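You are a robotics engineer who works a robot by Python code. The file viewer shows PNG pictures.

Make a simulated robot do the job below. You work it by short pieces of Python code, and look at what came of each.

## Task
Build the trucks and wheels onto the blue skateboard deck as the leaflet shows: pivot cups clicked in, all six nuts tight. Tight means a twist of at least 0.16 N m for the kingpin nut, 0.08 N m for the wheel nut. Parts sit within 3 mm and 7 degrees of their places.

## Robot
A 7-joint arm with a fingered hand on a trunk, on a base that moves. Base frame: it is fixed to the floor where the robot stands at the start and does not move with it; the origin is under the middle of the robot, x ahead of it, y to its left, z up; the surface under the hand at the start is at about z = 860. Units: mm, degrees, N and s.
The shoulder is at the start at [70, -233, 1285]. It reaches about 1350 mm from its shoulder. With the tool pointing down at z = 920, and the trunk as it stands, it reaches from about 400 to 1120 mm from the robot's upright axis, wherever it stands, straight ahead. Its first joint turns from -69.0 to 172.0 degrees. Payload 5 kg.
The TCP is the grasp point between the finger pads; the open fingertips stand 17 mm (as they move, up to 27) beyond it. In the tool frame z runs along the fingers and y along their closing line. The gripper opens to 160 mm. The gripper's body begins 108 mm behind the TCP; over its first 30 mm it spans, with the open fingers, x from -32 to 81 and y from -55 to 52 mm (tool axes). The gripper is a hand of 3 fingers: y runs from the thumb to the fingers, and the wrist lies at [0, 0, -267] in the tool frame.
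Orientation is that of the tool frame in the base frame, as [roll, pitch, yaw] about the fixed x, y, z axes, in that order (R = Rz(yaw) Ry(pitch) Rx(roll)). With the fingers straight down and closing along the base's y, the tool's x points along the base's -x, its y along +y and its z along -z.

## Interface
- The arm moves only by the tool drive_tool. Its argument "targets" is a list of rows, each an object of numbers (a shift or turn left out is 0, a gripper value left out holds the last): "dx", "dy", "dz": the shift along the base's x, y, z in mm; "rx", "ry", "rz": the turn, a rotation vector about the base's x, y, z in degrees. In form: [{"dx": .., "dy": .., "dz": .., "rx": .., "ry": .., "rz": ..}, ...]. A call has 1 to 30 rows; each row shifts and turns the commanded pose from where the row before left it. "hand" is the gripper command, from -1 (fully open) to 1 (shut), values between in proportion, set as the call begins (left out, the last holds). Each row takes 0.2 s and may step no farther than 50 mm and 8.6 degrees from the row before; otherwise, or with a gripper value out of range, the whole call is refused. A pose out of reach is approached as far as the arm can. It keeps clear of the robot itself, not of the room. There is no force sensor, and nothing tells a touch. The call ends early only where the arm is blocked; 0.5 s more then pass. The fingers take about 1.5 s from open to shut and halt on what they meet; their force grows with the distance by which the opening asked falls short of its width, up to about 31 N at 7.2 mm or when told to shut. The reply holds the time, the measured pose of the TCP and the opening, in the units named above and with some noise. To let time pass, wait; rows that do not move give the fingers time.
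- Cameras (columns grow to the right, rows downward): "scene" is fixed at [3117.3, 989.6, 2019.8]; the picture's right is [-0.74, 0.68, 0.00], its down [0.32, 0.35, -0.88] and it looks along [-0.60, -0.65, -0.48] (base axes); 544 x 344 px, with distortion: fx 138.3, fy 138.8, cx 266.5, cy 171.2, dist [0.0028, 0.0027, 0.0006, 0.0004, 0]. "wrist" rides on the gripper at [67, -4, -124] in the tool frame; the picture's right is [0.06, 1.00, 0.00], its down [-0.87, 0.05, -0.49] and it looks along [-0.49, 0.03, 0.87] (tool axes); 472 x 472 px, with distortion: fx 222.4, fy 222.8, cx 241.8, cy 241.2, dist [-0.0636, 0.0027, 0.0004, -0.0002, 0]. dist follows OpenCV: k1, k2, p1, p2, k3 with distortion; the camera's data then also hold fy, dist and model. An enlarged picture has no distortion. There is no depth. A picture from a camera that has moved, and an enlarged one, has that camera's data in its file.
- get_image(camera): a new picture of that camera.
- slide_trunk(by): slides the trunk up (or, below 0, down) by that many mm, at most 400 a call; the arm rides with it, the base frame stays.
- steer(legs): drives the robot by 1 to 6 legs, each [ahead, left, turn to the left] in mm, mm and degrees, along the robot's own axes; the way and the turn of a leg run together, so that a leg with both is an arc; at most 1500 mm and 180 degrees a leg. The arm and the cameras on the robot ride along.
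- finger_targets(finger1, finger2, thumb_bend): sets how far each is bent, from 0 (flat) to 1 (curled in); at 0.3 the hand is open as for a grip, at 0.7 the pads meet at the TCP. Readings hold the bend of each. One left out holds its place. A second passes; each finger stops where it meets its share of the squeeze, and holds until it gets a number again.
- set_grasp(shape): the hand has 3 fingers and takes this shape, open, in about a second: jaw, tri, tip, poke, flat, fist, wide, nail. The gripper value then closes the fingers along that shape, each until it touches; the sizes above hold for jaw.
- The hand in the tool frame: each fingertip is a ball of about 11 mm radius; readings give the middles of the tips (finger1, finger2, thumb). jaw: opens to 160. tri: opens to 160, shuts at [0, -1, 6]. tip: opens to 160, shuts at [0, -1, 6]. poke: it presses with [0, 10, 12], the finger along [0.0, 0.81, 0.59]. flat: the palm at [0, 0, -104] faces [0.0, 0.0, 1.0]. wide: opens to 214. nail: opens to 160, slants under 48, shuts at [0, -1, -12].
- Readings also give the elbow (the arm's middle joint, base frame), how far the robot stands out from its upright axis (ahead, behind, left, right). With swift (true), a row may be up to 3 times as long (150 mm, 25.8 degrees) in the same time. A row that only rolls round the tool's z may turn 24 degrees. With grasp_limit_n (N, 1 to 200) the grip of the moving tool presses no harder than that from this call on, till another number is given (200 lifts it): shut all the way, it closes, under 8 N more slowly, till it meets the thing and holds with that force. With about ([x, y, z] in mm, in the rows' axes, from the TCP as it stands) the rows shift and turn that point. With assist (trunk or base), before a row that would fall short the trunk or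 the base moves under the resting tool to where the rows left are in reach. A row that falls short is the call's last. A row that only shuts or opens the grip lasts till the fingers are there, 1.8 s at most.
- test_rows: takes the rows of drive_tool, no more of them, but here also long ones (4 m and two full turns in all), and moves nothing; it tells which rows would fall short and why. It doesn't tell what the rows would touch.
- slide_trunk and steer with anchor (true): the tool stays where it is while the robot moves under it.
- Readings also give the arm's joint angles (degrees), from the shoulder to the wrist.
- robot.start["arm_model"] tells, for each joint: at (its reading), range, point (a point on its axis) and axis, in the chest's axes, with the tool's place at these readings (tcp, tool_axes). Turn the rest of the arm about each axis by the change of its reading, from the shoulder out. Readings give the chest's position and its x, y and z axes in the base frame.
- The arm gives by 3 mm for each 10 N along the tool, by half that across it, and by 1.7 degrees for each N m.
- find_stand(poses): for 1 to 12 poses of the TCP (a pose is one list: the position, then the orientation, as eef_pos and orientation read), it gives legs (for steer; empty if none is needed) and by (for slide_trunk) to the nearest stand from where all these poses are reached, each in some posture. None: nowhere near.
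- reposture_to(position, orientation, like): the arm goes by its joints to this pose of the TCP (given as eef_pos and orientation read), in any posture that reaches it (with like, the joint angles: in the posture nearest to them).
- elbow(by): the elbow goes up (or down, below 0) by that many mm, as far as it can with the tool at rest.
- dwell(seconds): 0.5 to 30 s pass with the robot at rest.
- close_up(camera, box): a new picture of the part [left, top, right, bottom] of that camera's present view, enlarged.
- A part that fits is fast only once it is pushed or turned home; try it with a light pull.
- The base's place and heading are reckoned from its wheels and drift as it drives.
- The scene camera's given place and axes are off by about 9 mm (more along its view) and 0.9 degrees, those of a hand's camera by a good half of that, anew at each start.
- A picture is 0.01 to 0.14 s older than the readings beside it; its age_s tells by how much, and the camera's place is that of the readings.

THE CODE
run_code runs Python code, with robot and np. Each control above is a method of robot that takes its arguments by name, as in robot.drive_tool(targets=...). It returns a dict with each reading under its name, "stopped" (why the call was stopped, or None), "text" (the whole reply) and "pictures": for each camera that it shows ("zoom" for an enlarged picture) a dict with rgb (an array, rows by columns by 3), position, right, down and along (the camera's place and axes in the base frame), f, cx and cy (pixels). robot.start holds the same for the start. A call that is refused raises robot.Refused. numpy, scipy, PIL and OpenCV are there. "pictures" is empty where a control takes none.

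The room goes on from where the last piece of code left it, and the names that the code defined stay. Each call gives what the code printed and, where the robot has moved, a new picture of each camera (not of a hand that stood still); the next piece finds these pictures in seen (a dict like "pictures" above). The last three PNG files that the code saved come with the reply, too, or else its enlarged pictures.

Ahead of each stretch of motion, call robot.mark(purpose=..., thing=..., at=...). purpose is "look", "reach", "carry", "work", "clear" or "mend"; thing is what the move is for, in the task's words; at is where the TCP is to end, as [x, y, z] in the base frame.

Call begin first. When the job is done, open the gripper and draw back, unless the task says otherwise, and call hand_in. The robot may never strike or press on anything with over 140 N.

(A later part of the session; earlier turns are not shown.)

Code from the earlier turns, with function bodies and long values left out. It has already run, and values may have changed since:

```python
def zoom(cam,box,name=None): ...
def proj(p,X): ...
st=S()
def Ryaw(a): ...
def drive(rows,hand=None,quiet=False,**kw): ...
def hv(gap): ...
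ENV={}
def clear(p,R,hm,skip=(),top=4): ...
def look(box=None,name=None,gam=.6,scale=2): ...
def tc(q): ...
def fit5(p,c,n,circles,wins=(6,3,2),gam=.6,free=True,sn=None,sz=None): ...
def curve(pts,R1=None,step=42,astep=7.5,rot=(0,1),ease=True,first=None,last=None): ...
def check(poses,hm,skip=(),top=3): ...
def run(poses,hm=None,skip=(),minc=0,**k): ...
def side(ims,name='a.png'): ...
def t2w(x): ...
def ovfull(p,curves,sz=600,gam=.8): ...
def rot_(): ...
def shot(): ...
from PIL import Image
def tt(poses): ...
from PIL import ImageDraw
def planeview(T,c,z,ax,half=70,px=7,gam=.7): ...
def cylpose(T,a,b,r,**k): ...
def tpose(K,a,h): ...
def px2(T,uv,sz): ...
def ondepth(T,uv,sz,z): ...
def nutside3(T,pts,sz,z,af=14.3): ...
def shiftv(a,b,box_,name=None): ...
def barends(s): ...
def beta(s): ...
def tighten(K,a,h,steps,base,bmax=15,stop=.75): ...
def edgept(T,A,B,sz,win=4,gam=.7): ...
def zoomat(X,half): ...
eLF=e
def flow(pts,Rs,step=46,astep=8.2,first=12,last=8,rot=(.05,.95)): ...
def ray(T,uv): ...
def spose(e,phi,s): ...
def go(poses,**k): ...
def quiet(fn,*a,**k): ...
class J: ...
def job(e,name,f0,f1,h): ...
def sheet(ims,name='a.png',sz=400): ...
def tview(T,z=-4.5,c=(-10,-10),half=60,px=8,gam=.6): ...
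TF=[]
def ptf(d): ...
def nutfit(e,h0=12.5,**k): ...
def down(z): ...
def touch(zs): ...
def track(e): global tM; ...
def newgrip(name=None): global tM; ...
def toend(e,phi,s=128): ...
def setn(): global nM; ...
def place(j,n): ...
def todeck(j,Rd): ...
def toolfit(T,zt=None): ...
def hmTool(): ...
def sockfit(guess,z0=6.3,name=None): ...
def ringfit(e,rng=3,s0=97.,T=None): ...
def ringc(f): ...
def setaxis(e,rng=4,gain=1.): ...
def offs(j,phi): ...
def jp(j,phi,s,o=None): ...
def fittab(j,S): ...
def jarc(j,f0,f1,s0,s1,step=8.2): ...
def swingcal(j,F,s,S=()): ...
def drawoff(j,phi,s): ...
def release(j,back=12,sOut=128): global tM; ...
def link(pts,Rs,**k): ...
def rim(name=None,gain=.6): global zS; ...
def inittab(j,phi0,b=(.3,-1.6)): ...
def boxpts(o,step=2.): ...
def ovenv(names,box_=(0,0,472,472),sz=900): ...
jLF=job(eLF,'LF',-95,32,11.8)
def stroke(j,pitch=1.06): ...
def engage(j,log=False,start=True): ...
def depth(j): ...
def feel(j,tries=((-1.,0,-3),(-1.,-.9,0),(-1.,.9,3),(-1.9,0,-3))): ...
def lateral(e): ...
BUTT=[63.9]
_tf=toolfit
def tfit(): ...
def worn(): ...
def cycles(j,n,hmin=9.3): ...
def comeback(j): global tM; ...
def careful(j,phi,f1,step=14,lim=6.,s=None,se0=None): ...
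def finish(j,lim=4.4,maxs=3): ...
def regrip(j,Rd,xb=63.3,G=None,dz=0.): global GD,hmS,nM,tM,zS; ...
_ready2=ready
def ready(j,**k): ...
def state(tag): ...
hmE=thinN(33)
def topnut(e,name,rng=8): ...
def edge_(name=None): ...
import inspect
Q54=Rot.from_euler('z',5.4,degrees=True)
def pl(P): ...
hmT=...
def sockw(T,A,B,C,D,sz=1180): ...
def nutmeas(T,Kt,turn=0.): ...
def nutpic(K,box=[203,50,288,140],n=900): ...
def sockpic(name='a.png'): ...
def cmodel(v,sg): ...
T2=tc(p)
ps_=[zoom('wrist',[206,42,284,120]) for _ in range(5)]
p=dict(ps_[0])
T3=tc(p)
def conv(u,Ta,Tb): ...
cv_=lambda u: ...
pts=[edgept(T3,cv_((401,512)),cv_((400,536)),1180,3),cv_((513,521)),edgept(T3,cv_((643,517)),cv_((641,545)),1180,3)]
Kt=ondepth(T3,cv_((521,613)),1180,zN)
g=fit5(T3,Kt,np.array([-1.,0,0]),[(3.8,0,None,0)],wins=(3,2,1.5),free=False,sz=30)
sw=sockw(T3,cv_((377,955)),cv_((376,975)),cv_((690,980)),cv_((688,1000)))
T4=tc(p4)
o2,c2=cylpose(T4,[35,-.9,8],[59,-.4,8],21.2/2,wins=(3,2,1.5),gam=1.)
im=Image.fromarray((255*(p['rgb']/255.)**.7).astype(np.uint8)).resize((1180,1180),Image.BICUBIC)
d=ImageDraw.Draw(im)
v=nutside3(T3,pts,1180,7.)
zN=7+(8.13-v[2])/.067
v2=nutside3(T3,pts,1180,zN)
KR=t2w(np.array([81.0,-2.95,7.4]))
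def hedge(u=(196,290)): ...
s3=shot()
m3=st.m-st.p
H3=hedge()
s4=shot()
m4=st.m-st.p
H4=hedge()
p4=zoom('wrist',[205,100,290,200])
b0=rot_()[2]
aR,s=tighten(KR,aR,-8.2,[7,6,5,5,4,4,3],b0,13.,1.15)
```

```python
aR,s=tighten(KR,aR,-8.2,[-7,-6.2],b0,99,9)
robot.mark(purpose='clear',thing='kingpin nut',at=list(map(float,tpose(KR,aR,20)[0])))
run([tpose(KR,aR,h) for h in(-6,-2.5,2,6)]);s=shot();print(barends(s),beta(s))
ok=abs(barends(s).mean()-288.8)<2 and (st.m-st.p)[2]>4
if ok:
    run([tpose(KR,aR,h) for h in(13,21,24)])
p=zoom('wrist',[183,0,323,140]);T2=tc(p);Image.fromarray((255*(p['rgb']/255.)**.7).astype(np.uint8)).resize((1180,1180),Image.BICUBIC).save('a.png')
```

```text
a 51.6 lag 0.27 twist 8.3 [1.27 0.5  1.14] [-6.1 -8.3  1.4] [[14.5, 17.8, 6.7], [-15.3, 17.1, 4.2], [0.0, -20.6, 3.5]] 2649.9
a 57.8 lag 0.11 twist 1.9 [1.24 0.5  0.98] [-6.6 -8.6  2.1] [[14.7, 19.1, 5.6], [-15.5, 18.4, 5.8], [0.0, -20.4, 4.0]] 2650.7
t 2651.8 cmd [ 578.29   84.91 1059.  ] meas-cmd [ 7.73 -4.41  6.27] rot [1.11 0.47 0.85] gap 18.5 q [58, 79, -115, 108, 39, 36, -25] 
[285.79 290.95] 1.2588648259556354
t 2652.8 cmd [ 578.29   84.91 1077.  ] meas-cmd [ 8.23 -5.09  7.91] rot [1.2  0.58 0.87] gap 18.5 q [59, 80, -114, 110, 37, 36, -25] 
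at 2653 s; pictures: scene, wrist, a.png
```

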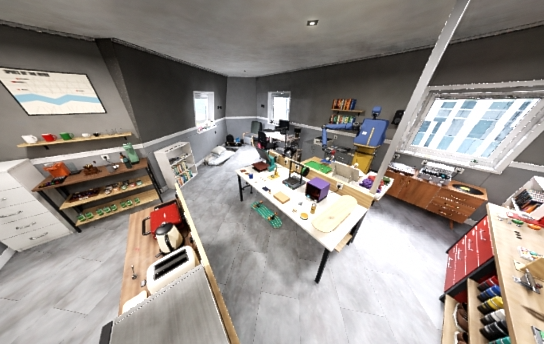

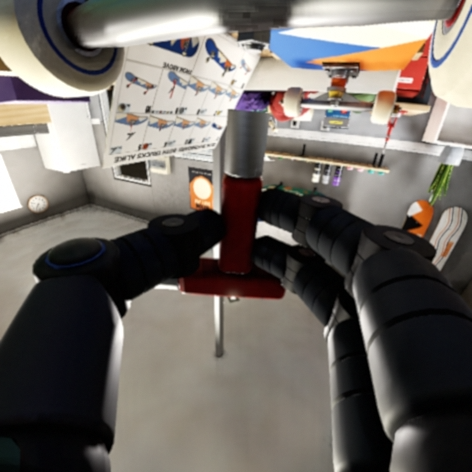

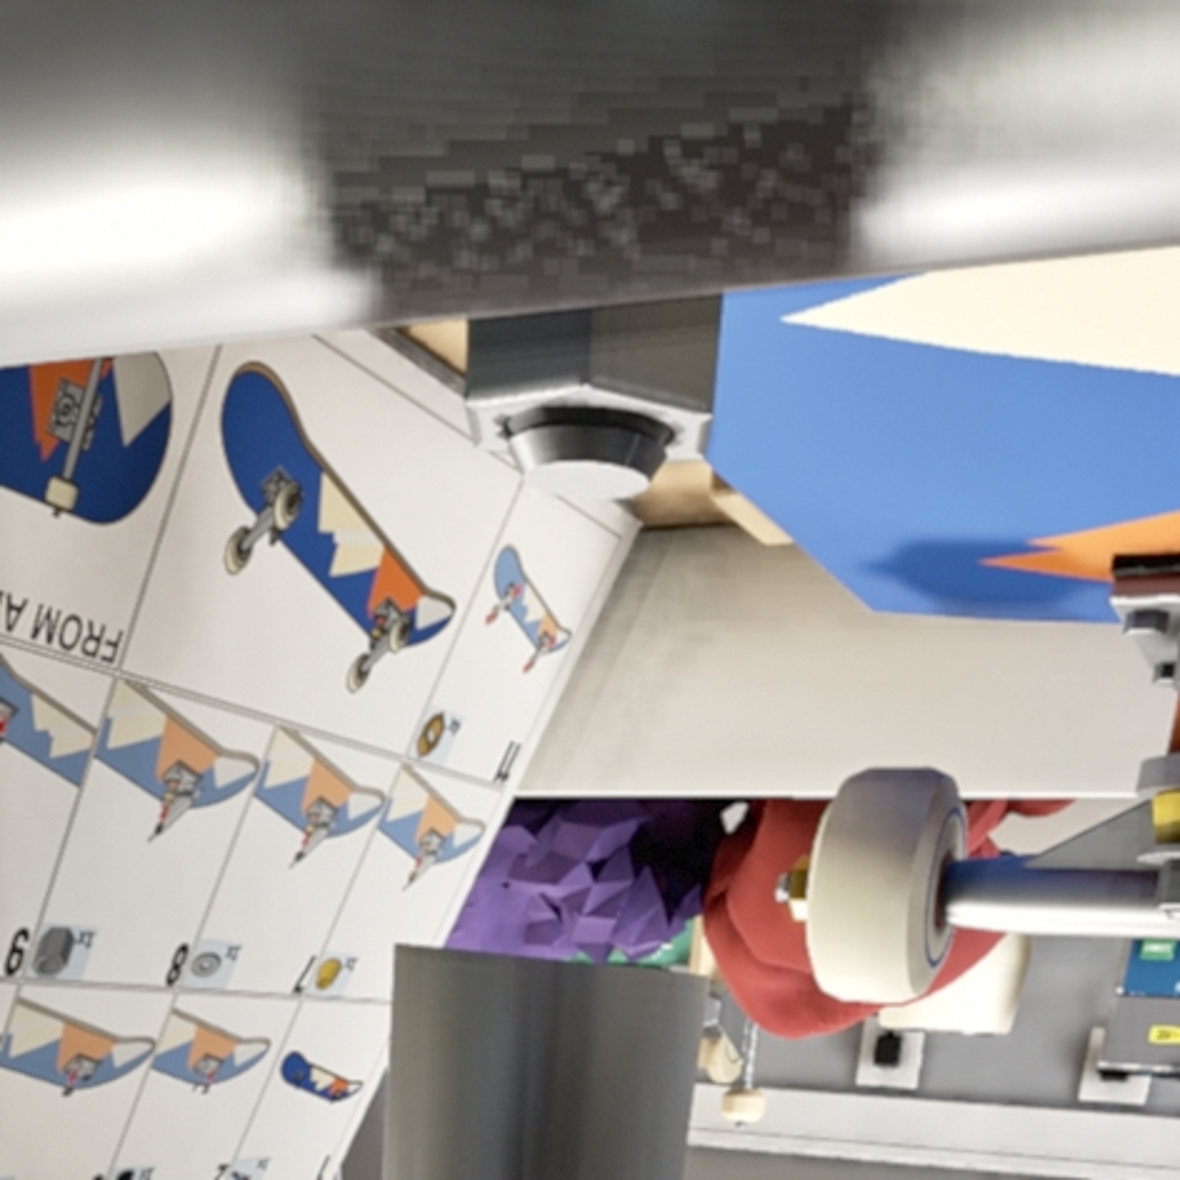

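```python
Rl=Ryaw(86);J=np.array([603.,262,942]);Pl=np.r_[(J-Rl.apply([-41.5,-1,0]))[:2],950.5]
robot.mark(purpose='mend',thing='T-tool',at=list(map(float,Pl)))
ps=curve([st.p+[4,30,16],[596,200,1045],Pl+[0,0,28],Pl+[0,0,8],Pl],Rl,step=40,astep=8,rot=(.04,.72),first=12,last=3)
print(check(ps,hmT,['deck']))
run(ps+[ps[-1]],hmT,['deck'],minc=6);print(st.last['fingertips'])
drive([dict(dz=0)],hand=hv(44),quiet=True);r=robot.dwell(seconds=.5);st.last=r
run([(st.p+[0,0,z_],st.R) for z_ in(6,20,36)])
planeview(shot()['T'],J,942.,[1,0,0],110,4).save('a.png')
```

```text
[(19.5, 'kingR', 'part', 0), (30.0, 'hbodyR', 'part', 0), (31.6, 'stackR', 'part', 0)]
clear [(19.5, 'kingR', 'part', 0), (30.0, 'hbodyR', 'part', 0), (31.6, 'stackR', 'part', 0)] 17
t 2657.0 cmd [599.11 220.67 950.5 ] meas-cmd [ 6.58 -2.95  6.35] rot [ 0.9   1.13 -1.31] gap 18.5 q [90, 42, -115, 115, -66, -9, -14] 
[[14.9, 17.9, 5.7], [-15.5, 18.4, 5.8], [0.0, -20.4, 4.0]]
t 2659.9 cmd [599.11 220.67 986.5 ] meas-cmd [ 9.68 -3.09  6.55] rot [ 0.97  1.02 -1.27] gap 44.4 q [92, 43, -114, 116, -68, -8, -14] 
at 2660 s; pictures: scene, wrist, a.png
```

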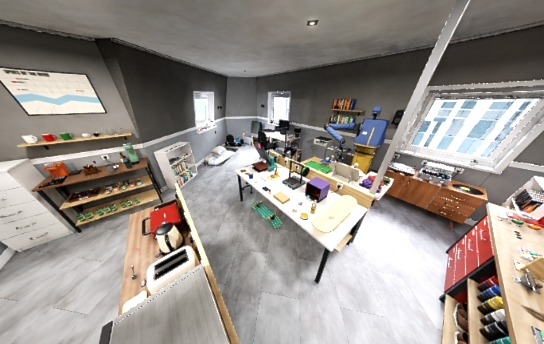

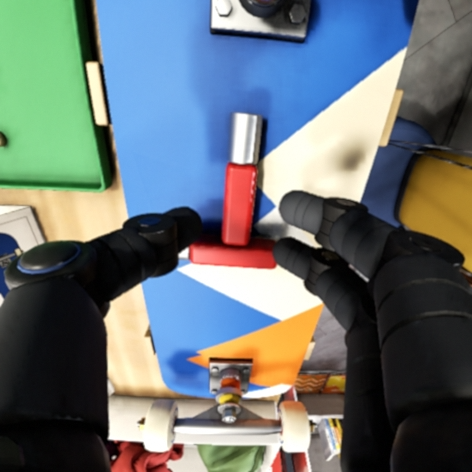

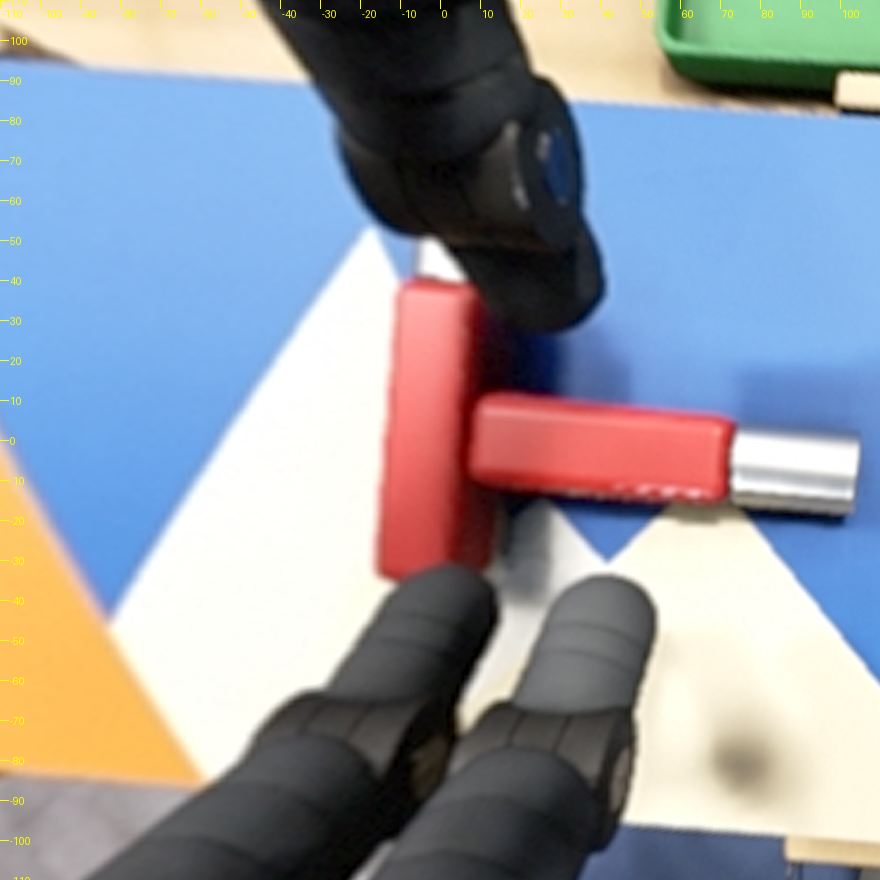

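```python
Rd=Ryaw(-4.7);GD=np.array([632.4,259.6,930.5]);xb=63.
robot.mark(purpose='reach',thing='T-tool',at=[632.4,259.6,924.5])
robot.set_grasp(shape='nail')
ps=curve([[622,248,982],GD+[0,0,32],GD+[0,0,22]],Rd,step=30,astep=8.3,rot=(0,.8),first=12,last=6)
run(ps+[ps[-1]],hand=hv(34));print(st.last['fingertips'])
planeview(shot()['T'],st.p,942.,st.R.apply([1,0,0]),90,5).save('a.png')
TF[-1]['same']=0;d=toolfit2(tc(zoom('wrist',[40,70,300,330])));ptf(d) if 'mx' in d else print(d)
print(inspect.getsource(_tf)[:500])
```

```text
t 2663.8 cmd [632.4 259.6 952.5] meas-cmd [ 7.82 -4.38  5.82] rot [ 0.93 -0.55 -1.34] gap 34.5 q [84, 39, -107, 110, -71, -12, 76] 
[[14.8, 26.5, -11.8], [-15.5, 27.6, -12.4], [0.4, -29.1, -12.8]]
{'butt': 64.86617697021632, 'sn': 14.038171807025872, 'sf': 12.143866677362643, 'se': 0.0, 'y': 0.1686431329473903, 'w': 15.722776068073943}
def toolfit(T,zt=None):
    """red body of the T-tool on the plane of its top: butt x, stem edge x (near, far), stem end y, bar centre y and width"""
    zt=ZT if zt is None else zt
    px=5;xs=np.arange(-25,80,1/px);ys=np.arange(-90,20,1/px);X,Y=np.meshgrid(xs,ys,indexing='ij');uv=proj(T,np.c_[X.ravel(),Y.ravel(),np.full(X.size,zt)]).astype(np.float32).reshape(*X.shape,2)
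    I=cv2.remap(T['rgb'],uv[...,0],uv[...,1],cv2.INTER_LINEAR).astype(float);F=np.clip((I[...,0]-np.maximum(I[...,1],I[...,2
at 2664 s; pictures: scene, wrist, a.png
```

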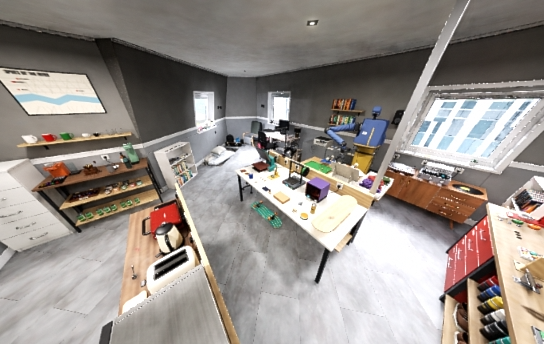

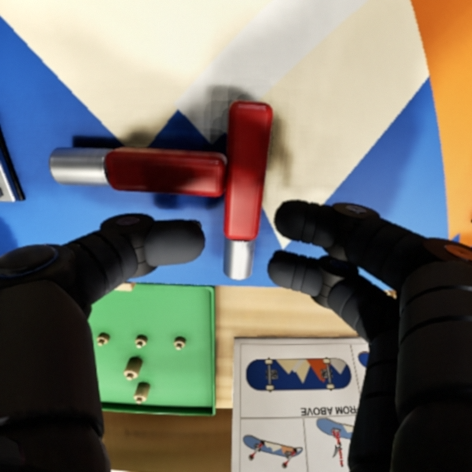

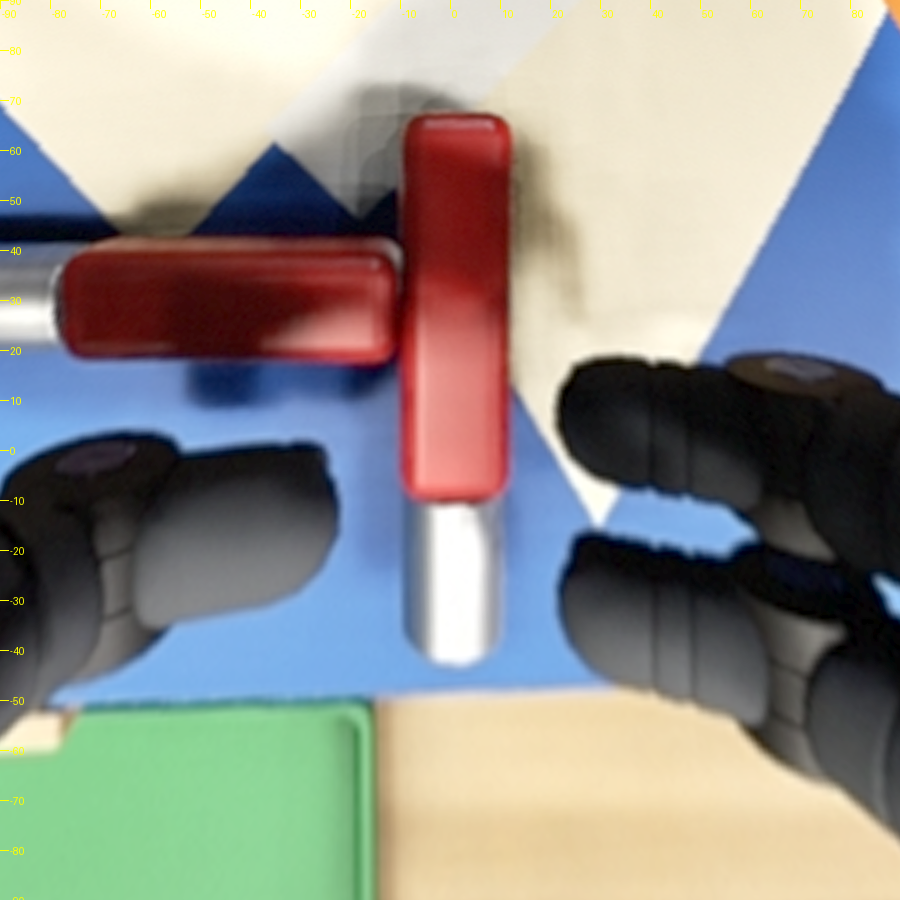

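```python
G1=st.p+st.R.apply([3.8,2.3,0]);R1=Ryaw(-5.0)
run([(np.r_[(st.p+(G1-st.p)*k)[:2],z_],R1) for k,z_ in((.6,946),(1,939),(1,933),(1,930.5))])
TF[-1]['same']=0;d=tfit();print({k:round(float(v),1) for k,v in d.items()});assert abs(d['butt']-xb)<5 and abs(d['y'])<5
go([(st.p+st.R.apply([d['butt']-xb,d['y']+1.5,0])+[0,0,-3.2],st.R)]);down([924.5]);d=tfit();print({k:round(float(v),1) for k,v in d.items()},st.m-st.p)
drive([{}],hand=1,grasp_limit_n=200,quiet=True);r=robot.dwell(seconds=.6);st.last=r;print(r['finger_gap'],r['fingertips']);assert r['finger_gap']>15
robot.mark(purpose='carry',thing='T-tool',at=[760.,480.,1000.])
down([928,935,946,962]);zS=-17.;tM=np.array([-41,-.8,zS]);nM=np.array([1,-.02,0.]);newgrip('b.png');setn();hmS=hmTool()
print(tM,nM,zS,TF[-1]['zn'],st.last['finger_gap'],jLF.tab,jLF.smin,jLF.h,jLF.se0,eLF.A,eLF.out)
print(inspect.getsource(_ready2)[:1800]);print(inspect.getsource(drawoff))
```

```text
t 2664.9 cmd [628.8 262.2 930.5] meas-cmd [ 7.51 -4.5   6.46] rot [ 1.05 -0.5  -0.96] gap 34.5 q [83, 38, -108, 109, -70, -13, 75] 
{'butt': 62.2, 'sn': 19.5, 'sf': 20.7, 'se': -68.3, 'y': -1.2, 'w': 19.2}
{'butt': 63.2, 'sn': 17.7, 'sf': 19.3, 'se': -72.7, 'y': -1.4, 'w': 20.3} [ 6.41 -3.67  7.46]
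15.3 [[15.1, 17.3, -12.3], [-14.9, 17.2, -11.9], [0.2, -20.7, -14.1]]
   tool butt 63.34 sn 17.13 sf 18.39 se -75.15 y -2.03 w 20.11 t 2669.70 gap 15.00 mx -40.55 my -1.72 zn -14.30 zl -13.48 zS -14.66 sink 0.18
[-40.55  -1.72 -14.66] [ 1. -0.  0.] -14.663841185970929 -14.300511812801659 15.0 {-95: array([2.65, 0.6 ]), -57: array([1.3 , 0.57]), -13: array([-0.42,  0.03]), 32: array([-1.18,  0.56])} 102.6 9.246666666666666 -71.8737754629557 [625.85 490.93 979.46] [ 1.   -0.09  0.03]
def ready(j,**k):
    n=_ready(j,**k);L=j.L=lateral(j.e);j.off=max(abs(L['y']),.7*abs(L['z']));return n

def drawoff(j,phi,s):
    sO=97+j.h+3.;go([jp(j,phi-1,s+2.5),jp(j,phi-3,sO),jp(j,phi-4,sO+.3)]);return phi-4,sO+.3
at 2670 s; pictures: scene, wrist, b.png
```

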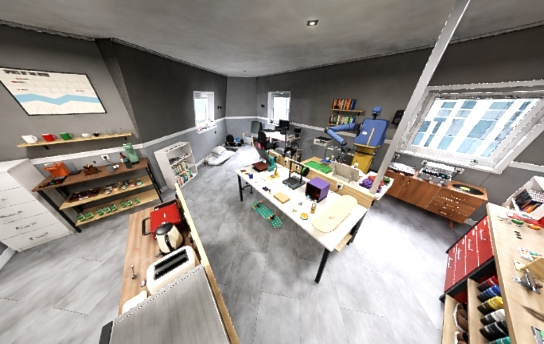

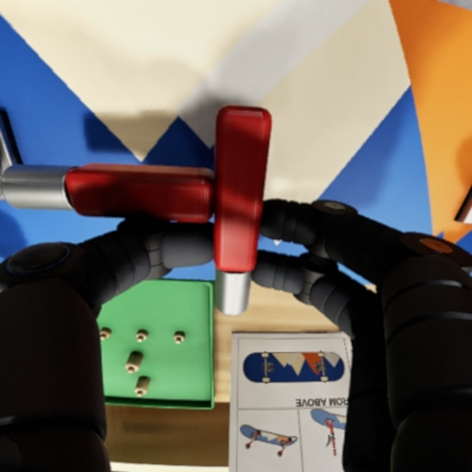

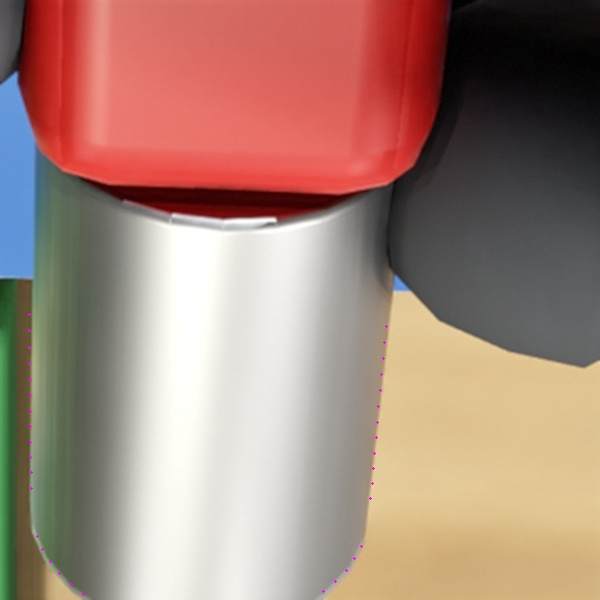

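```python
eLF.out=np.array([1,-.06,.01]);eLF.out/=np.linalg.norm(eLF.out);eLF.A=np.array([720,483.5,984.])-97*eLF.out
jLF.h=8.8;jLF.phi=-31.;jLF.thing='left far wheel nut'
pa,Ra=spose(eLF,jLF.phi,133)
robot.mark(purpose='mend',thing='left far wheel nut',at=[float(x) for x in spose(eLF,jLF.phi,103)[0]])
ps=flow([st.p+[8,8,45],(715,345,1072),pa+eLF.out*6+[0,-22,50],pa],[Ryaw(86),Ra],step=45,astep=8,first=14,rot=(.06,.92))
print(len(ps),[round(float(np.degrees(np.arctan2(*(-R_.apply([1,0,0]))[1::-1])))) for _,R_ in ps],tt(ps[::2]+[ps[-1]])[:80])
assert tt(ps[::2]+[ps[-1]]).startswith('every')
run(ps,hmS,skip=('haxleR','deck'),minc=8)
for g_ in(.5,.4): tM,_=rim('b.png',g_)
ptf(TF[-1]);setn();hmS=hmTool()
setaxis(eLF,rng=9,gain=.6);setaxis(eLF,rng=3,gain=.5);n=nutfit(eLF,h0=8.8,hr=1.5,name='a.png',tip=True);print('flats',(jLF.phi+n['psi'])%60,eLF.A,eLF.out,tM,nM)
```

```text
27 [-5, 1, 9, 17, 24, 32, 40, 48, 56, 63, 71, 79, 87, 94, 101, 109, 116, 124, 132, 139, 147, 154, 162, 169, 176, 176, 176] every row is in reach
fingertips at the last pose, as now bent (base frame): [[8
clear [(18.7, 'haxleL', 'tool', 26), (33.1, 'wheelLF', 'tool', 26), (45.3, 'brackL', 'f21', 26)] 27
t 2675.5 cmd [796.89 484.88 971.25] meas-cmd [ 6.42 -4.62  8.07] rot [-0.81  1.08 -1.07] gap 14.9 q [90, 24, -119, 88, -33, 12, -108] 
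   tool butt 63.66 sn 17.48 sf 17.60 se -75.41 y -2.15 w 19.97 t 2675.50 gap 14.90 mx -41.28 my -1.69 zn -14.29 zl -14.28 zS -14.39 sink 0.23
axis [ 1.   -0.06  0.01] -> [ 1.   -0.06  0.01] ring moved [-1.4 -1.4 -0.6] res 0.17
axis [ 1.   -0.06  0.01] -> [ 1.   -0.06  0.01] ring moved [ 0. -0.  0.] res 0.13
ring res 0.12 | nut face 8.94 over ring, dy 0.24, psi -1.1, score 0.093 tip 13.85 | gap 28.42 off y,z [ 1.31 -0.04]
flats 27.86702204674492 [621.78 487.91 981.95] [ 1.   -0.06  0.02] [-41.28  -1.69 -14.39] [ 1. -0.  0.]
at 2675 s; pictures: scene, wrist, b.png, a.png
```

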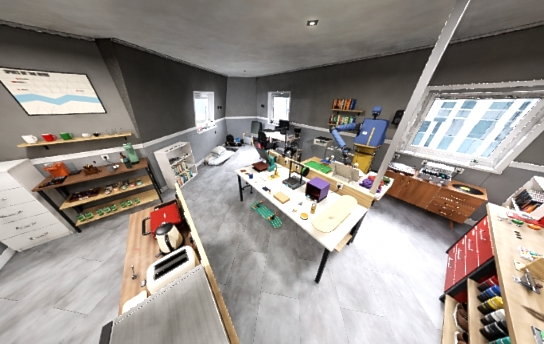

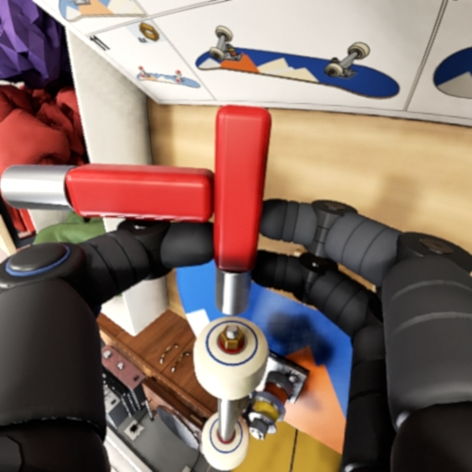

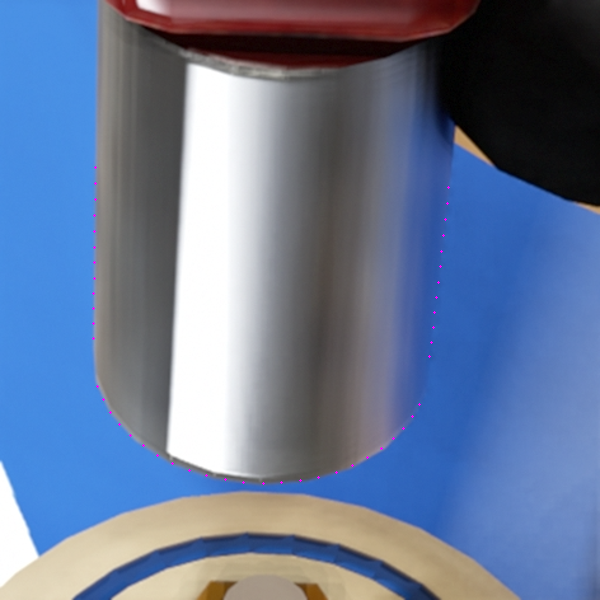

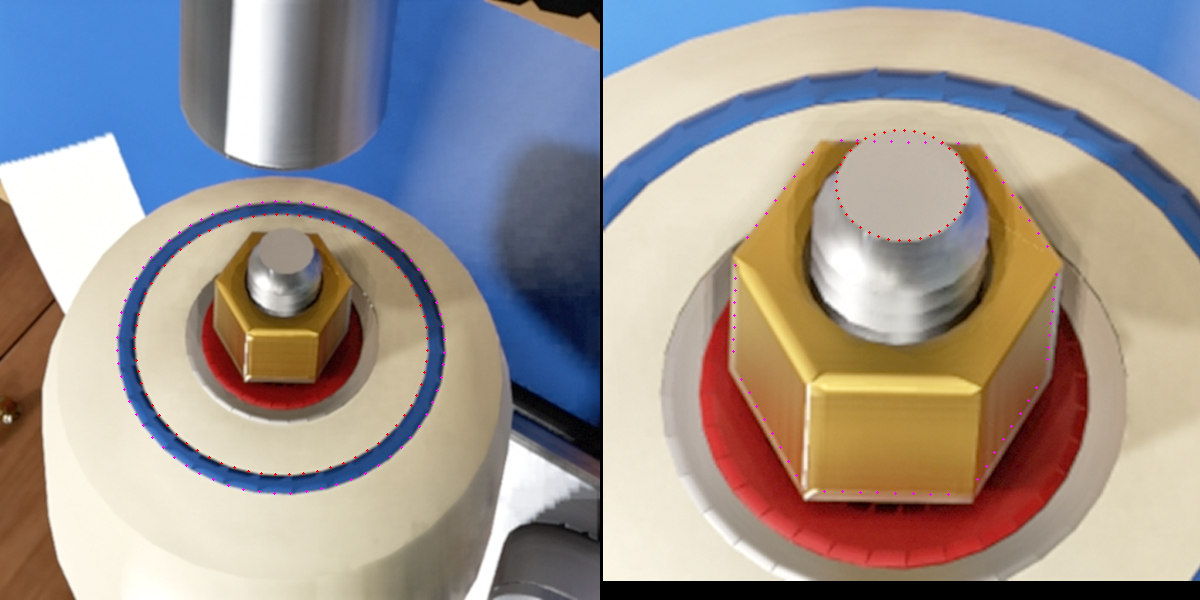

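```python
j=jLF;j.h=8.9;j.phi=-27.;j.smin=102.2;j.off=9;j.se0=-75.3
j.tab={-57:np.array([1.2,.35]),-27:np.array([0.,0.]),-13:np.array([-.55,-.17]),32:np.array([-1.3,.35])}
robot.mark(purpose='mend',thing='left far wheel nut',at=[float(x) for x in spose(eLF,j.phi,102.2)[0]])
go([jp(j,-30,126),jp(j,-28,119),jp(j,-27,115),jp(j,-27,114)]);L=lateral(eLF);print('at 114:',round(L['y'],2),round(L['z'],2),round(L['u']+97,1),round(L['res'],2))
eLF.A=eLF.A+st.R.apply(np.r_[0,.75*np.clip([L['y'],L['z']],-2,2)])
go([jp(j,-27,111.5),jp(j,-27,109)])
ok=engage(j,log=True);print('engaged',ok)
def turnstep(j,phi,s):
    go([jp(j,phi,s)]);L=lateral(j.e);d=tfit();look();tw=(j.se0-d['se'])/.8;lag=(st.mR*st.R.inv()).as_rotvec(degrees=True)@j.e.out
    print('phi %.1f s %.1f twist %.1f lag %.2f | ring y %.2f z %.2f s %.1f res %.2f | butt %.1f gap %.1f'%(phi,s,tw,lag,L['y'],L['z'],L['u']+97,L['res'],d['butt'],st.last['finger_gap']));return tw,lag,L
if ok:
    tw,lag0,L=turnstep(j,-25.5,102.2);phi=-25.5
    for d_ in(5,3.5,3,3,3,3,3):
        phi+=d_;tw,lag,L=turnstep(j,phi,102.2)
        if tw>=4.3 or lag-lag0>.95: break
    j.cur=(phi,102.2,None,tw)
p=zoom('wrist',[180,260,290,380]);Image.fromarray((255*(p['rgb']/255.)**.7).astype(np.uint8)).resize((880,960),Image.BICUBIC).save('a.png')
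```

```text
at 114: -0.81 -0.61 114.7 0.13
  centring [-0.69 -1.12]
  in by 3.11 y -0.26 z 0.61
engaged True
phi -25.5 s 102.2 twist 0.3 lag -0.96 | ring y -0.14 z 0.67 s 101.1 res 0.15 | butt 63.6 gap 14.6
phi -20.5 s 102.2 twist 2.2 lag -0.48 | ring y 0.07 z 0.79 s 101.0 res 0.16 | butt 63.6 gap 14.7
phi -17.0 s 102.2 twist 3.9 lag -0.42 | ring y 0.46 z 0.81 s 101.0 res 0.15 | butt 63.6 gap 14.6
phi -14.0 s 102.2 twist 5.3 lag -0.14 | ring y 1.02 z 1.02 s 100.8 res 0.15 | butt 63.6 gap 15.0
at 2681 s; pictures: scene, wrist, a.png
```

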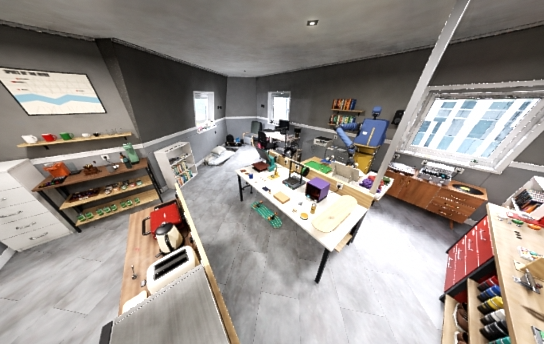

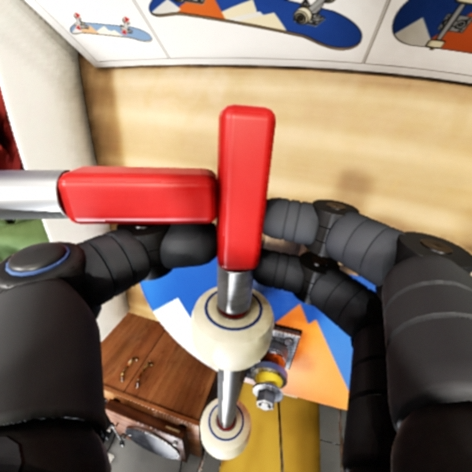

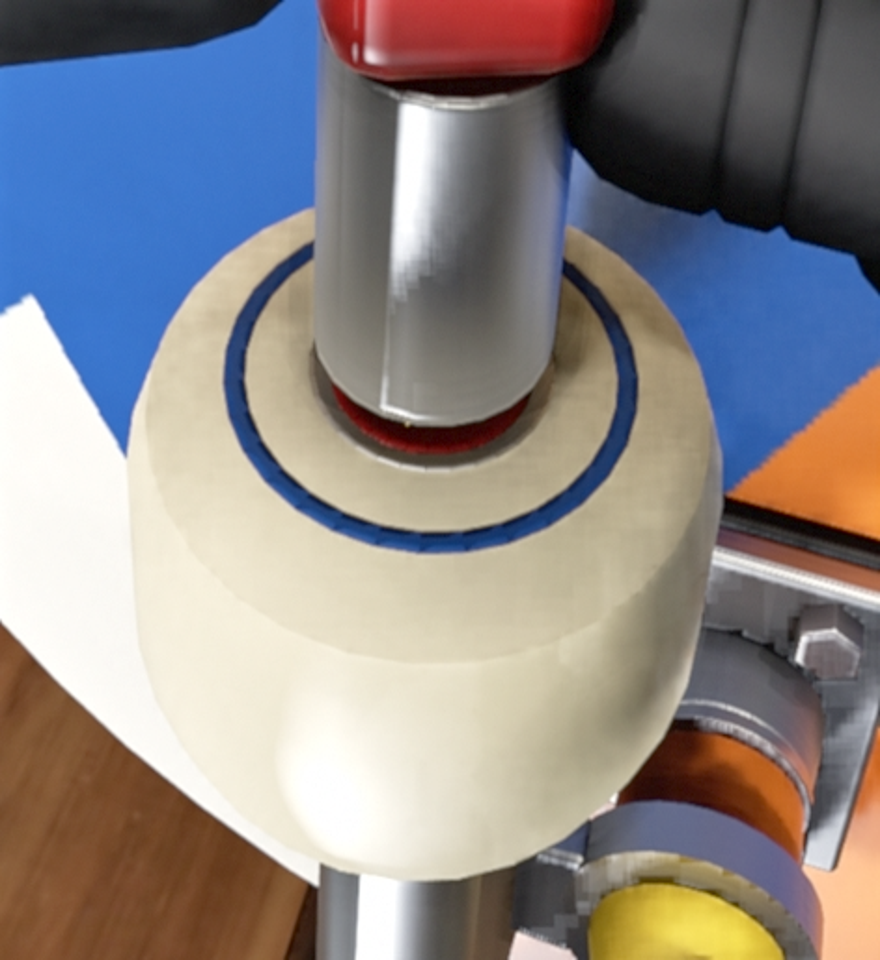

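```python
go([jp(j,-18.5,102.2),jp(j,-23.5,102.2)]);tw,lag,L=turnstep(j,-28.,102.2);u0=L['u']+97
robot.mark(purpose='clear',thing='T-tool',at=[float(x) for x in spose(eLF,-28,130)[0]])
free=True
for s_ in(104.7,107.7,112.):
    tw,lag,L=turnstep(j,-28.5,s_)
    if L['res']>.45 or (L['u']+97-u0)<(s_-102.2)*.6-.9 or BUTT[0]<62: free=False;print('not following');break
if free:
    go([jp(j,-28.5,s_) for s_ in(118,126,131)]);tM,_=rim();ptf(TF[-1]);n=nutfit(eLF,h0=8.8,hr=1.5,name='a.png',rng=4);print('flats',(-28.5+n['psi'])%60)
else:
    p=zoom('wrist',[180,260,290,380]);Image.fromarray((255*(p['rgb']/255.)**.7).astype(np.uint8)).resize((880,960),Image.BICUBIC).save('a.png')
```

```text
phi -28.0 s 102.2 twist 0.5 lag -0.87 | ring y -0.42 z 0.25 s 101.7 res 0.15 | butt 63.7 gap 14.5
phi -28.5 s 104.7 twist 0.6 lag -1.09 | ring y -0.57 z 0.35 s 103.8 res 0.15 | butt 63.7 gap 14.5
phi -28.5 s 107.7 twist 0.6 lag -1.09 | ring y -0.68 z -0.32 s 107.8 res 0.14 | butt 63.7 gap 14.5
phi -28.5 s 112.0 twist 0.5 lag -1.21 | ring y -0.11 z -0.30 s 112.2 res 0.15 | butt 63.7 gap 14.5
   tool butt 63.96 sn 17.92 sf 17.77 se -75.73 y -2.36 w 19.77 t 2685.40 gap 14.50 mx -41.11 my -1.99 zn -14.40 zl -14.44 zS -14.42 sink 0.51
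ring res 0.16 | nut face 8.93 over ring, dy 0.19, psi -3.6, score 0.096 tip 13.8 | gap 26.28 off y,z [0.74 1.27]
flats 27.896275260783575
at 2685 s; pictures: scene, wrist, a.png
```

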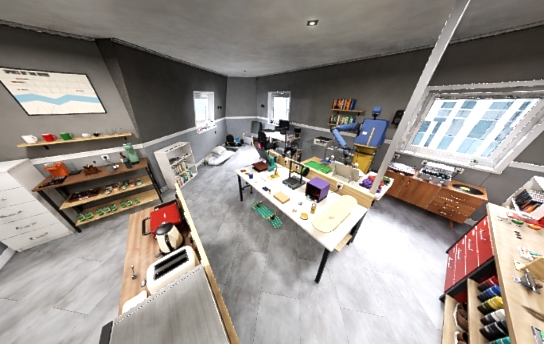

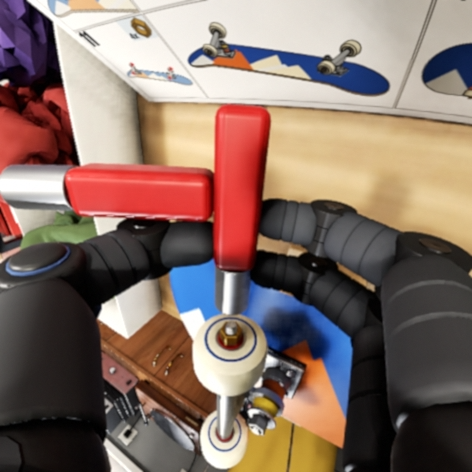

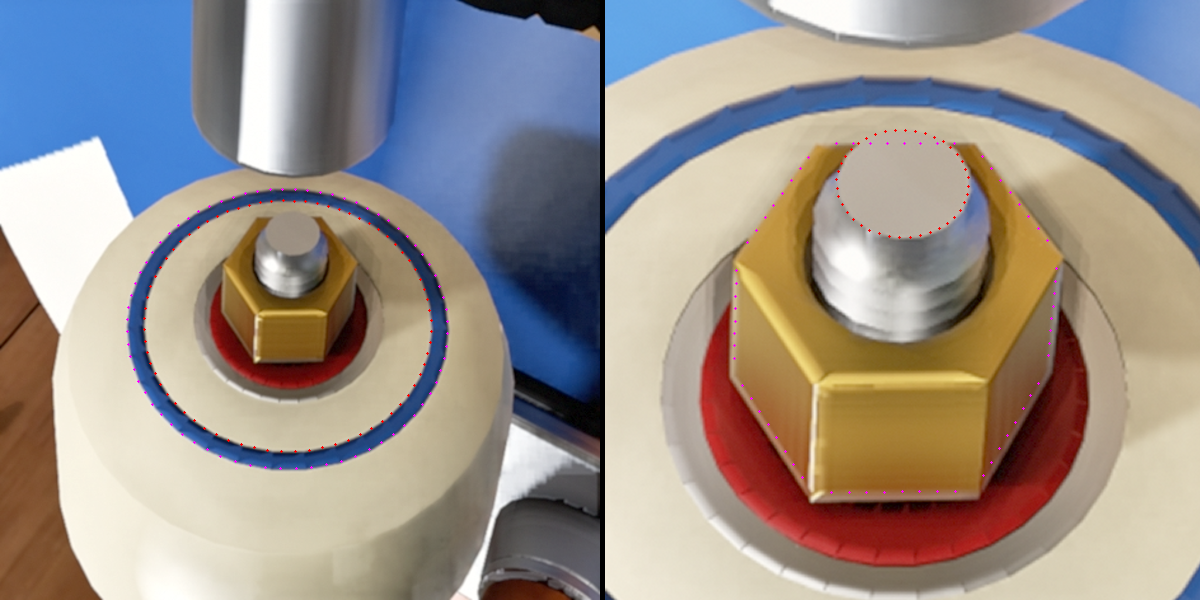

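```python
Rh=Ryaw(-51.5);Ph=np.array([849.6,-83.2,861.8])
robot.mark(purpose='carry',thing='T-tool',at=list(map(float,Ph)))
ps=flow([st.p+[4,-14,45],(795,340,1055),(815,120,1020),Ph+[-3,12,85],Ph+[0,0,32]],[Ryaw(100),Ryaw(24),Rh],step=45,astep=8.3,first=14,last=12,rot=(.05,.93))
print(len(ps),[round(float(np.degrees(np.arctan2(*(-R_.apply([1,0,0]))[1::-1])))) for _,R_ in ps])
t_=tt(ps[::2]+[ps[-1]]);assert t_.startswith('every'),t_
for n_ in [n_ for n_ in ENV if n_.startswith(('peg','post'))]:
    o=ENV[n_]
    if o[0]=='cyl': ENV[n_]=(o[0],np.array([723,-309.])+Q54.apply(np.r_[np.array(o[1])-[723,-309.],0])[:2])+tuple(o[2:])
run(ps,hmS,skip=('floor',),minc=8)
planeview(shot()['T'],st.p,866.,[1,0,0],130,3.5).save('a.png');print(st.last['finger_gap'],clear(Ph,Rh,hmS,['floor']))
```

```text
32 [176, 173, 166, 158, 150, 142, 134, 126, 119, 111, 103, 95, 87, 79, 71, 62, 54, 46, 38, 29, 21, 13, 5, -3, -12, -20, -28, -36, -45, -52, -52, -52]
clear [(16.0, 'haxleL', 'tool', 0), (31.1, 'wallN', 'tool', 31), (31.3, 'wheelLF', 'tool', 0)] 32
t 2693.0 cmd [849.6 -83.2 893.8] meas-cmd [ 4.97 -4.36  5.85] rot [ 0.05 -1.26 -1.11] gap 14.3 q [79, 45, -103, 64, -66, 1, 73] 
14.3 [(1.0, 'bench', 'th2'), (19.8, 'peg1', 'tool'), (21.6, 'wallN', 'tool'), (23.6, 'peg1s', 'tool')]
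at 2693 s; pictures: scene, wrist, a.png
```

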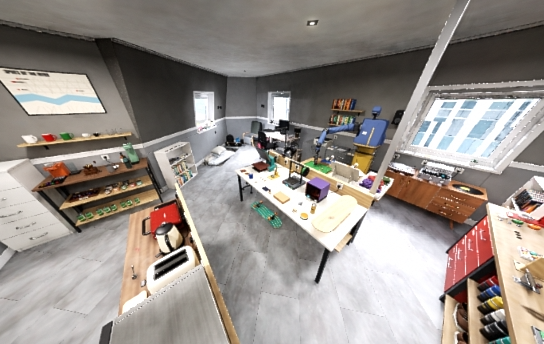

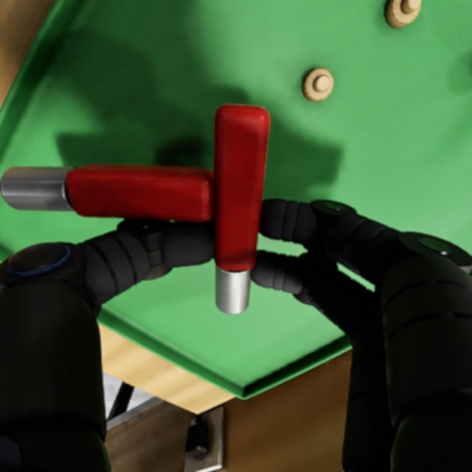

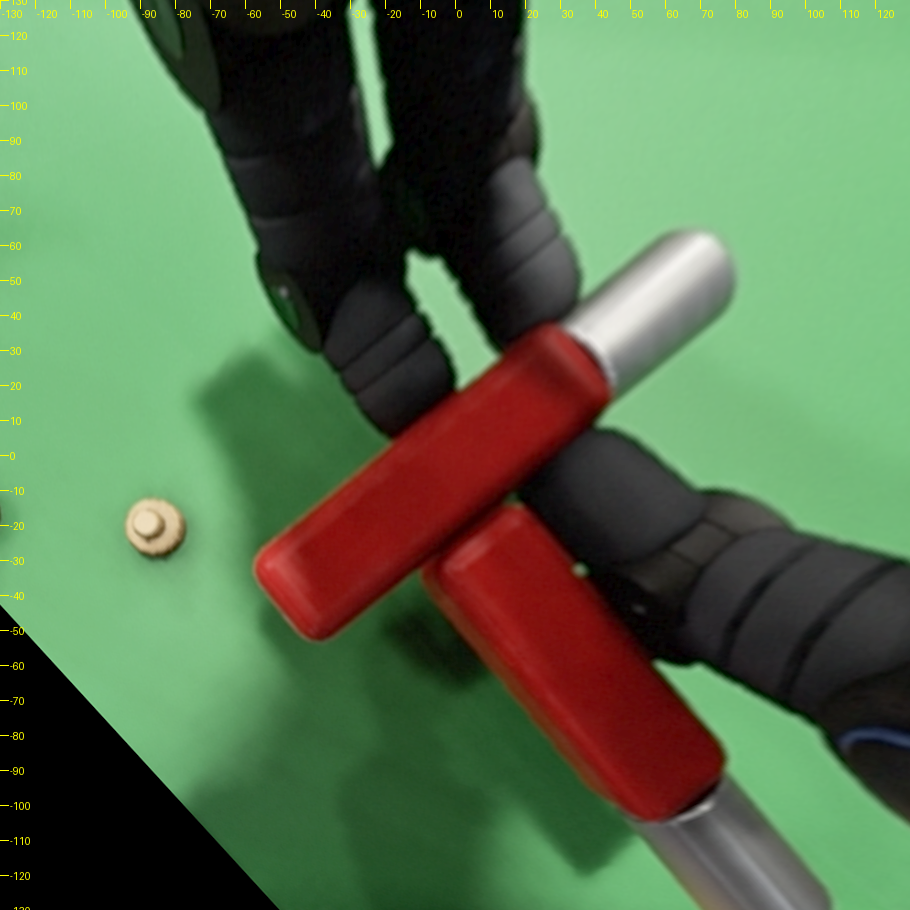

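```python
run([(np.r_[Ph[:2],z_],Rh) for z_ in(882,872,866,863,862)])
robot.mark(purpose='clear',thing='T-tool',at=[470.,-50.,1050.])
drive([{}],hand=hv(36),quiet=True);r=robot.dwell(seconds=.5);st.last=r;print(r['fingertips'])
run([(st.p+[0,0,z_],Rh) for z_ in(5,16,36)]);planeview(shot()['T'],Ph,875.,[1,0,0],130,3.2).save('c.png')
ps=flow([st.p+[-8,0,55],(720,-80,1040),(560,-75,1055),(480,-45,1050)],[Ryaw(42)],step=45,astep=8,first=24,last=12,rot=(.12,.95))
run(ps,hmE,skip=('floor',),minc=12)
def big(X,half,name,sz=900,g=.6):
    T=zoomat(np.array(X,float),half);Image.fromarray((255*(T['rgb']/255.)**g).astype(np.uint8)).rotate(180).resize((sz,sz),Image.BICUBIC).save(name);return T
big(KR+[-2,-22,-25],50,'a.png');big([600,270,960],330,'b.png')
```

```text
t 2694.6 cmd [849.6 -83.2 862. ] meas-cmd [ 7.83 -3.67  5.79] rot [ 0.15 -1.29 -1.02] gap 14.3 q [78, 44, -105, 61, -64, 2, 72] 
[[15.0, 29.4, -11.3], [-15.5, 29.0, -12.1], [0.4, -30.6, -13.1]]
t 2697.5 cmd [849.6 -83.2 898. ] meas-cmd [ 7.99 -3.9   5.59] rot [ 0.18 -1.31 -1.  ] gap 35.0 q [80, 45, -104, 64, -66, 2, 73] 
clear [(47.0, 'bench', 'th2', 0), (57.0, 'peg1s', 'nail', 0), (57.9, 'peg1', 'nail', 0)] 15
t 2701.0 cmd [ 480.  -45. 1050.] meas-cmd [ 8.2  -3.92  6.81] rot [ 1.12  0.16 -1.14] gap 35.0 q [91, 78, -106, 126, -78, -8, 6] 
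Traceback (most recent call last):
  File "code611", line 2, in zoomat
    q=around(X,half);return tc(q)
  File "code33", line 12, in around
    w=look();uv=proj(w,X);uv=np.clip(uv,half,472-half);return look([uv[0]-half,uv[1]-half,uv[0]+half,uv[1]+half],name,gam)
                                                              ~~~~^^^^^^^^^^^^^^^^^^^^^^^^^^^^^^^^^^^^^^^^^^^^^^^^^^^^^^^^
  File "code33", line 7, in look
    p=robot.get_image(camera='wrist')['pictures']['wrist'] if box is None else (zs(box,name,scale,gam) if name else zoom('wrist',box))
                                                                                                                    ~~~~^^^^^^^^^^^^^
  File "code2", line 6, in zoom
    r=robot.close_up(camera=cam,box=[int(b) for b in box]); p=r['pictures']['zoom']
Refused: -188 is not a number from 0 to 472
at 2701 s; pictures: scene, wrist, c.png, a.png
```

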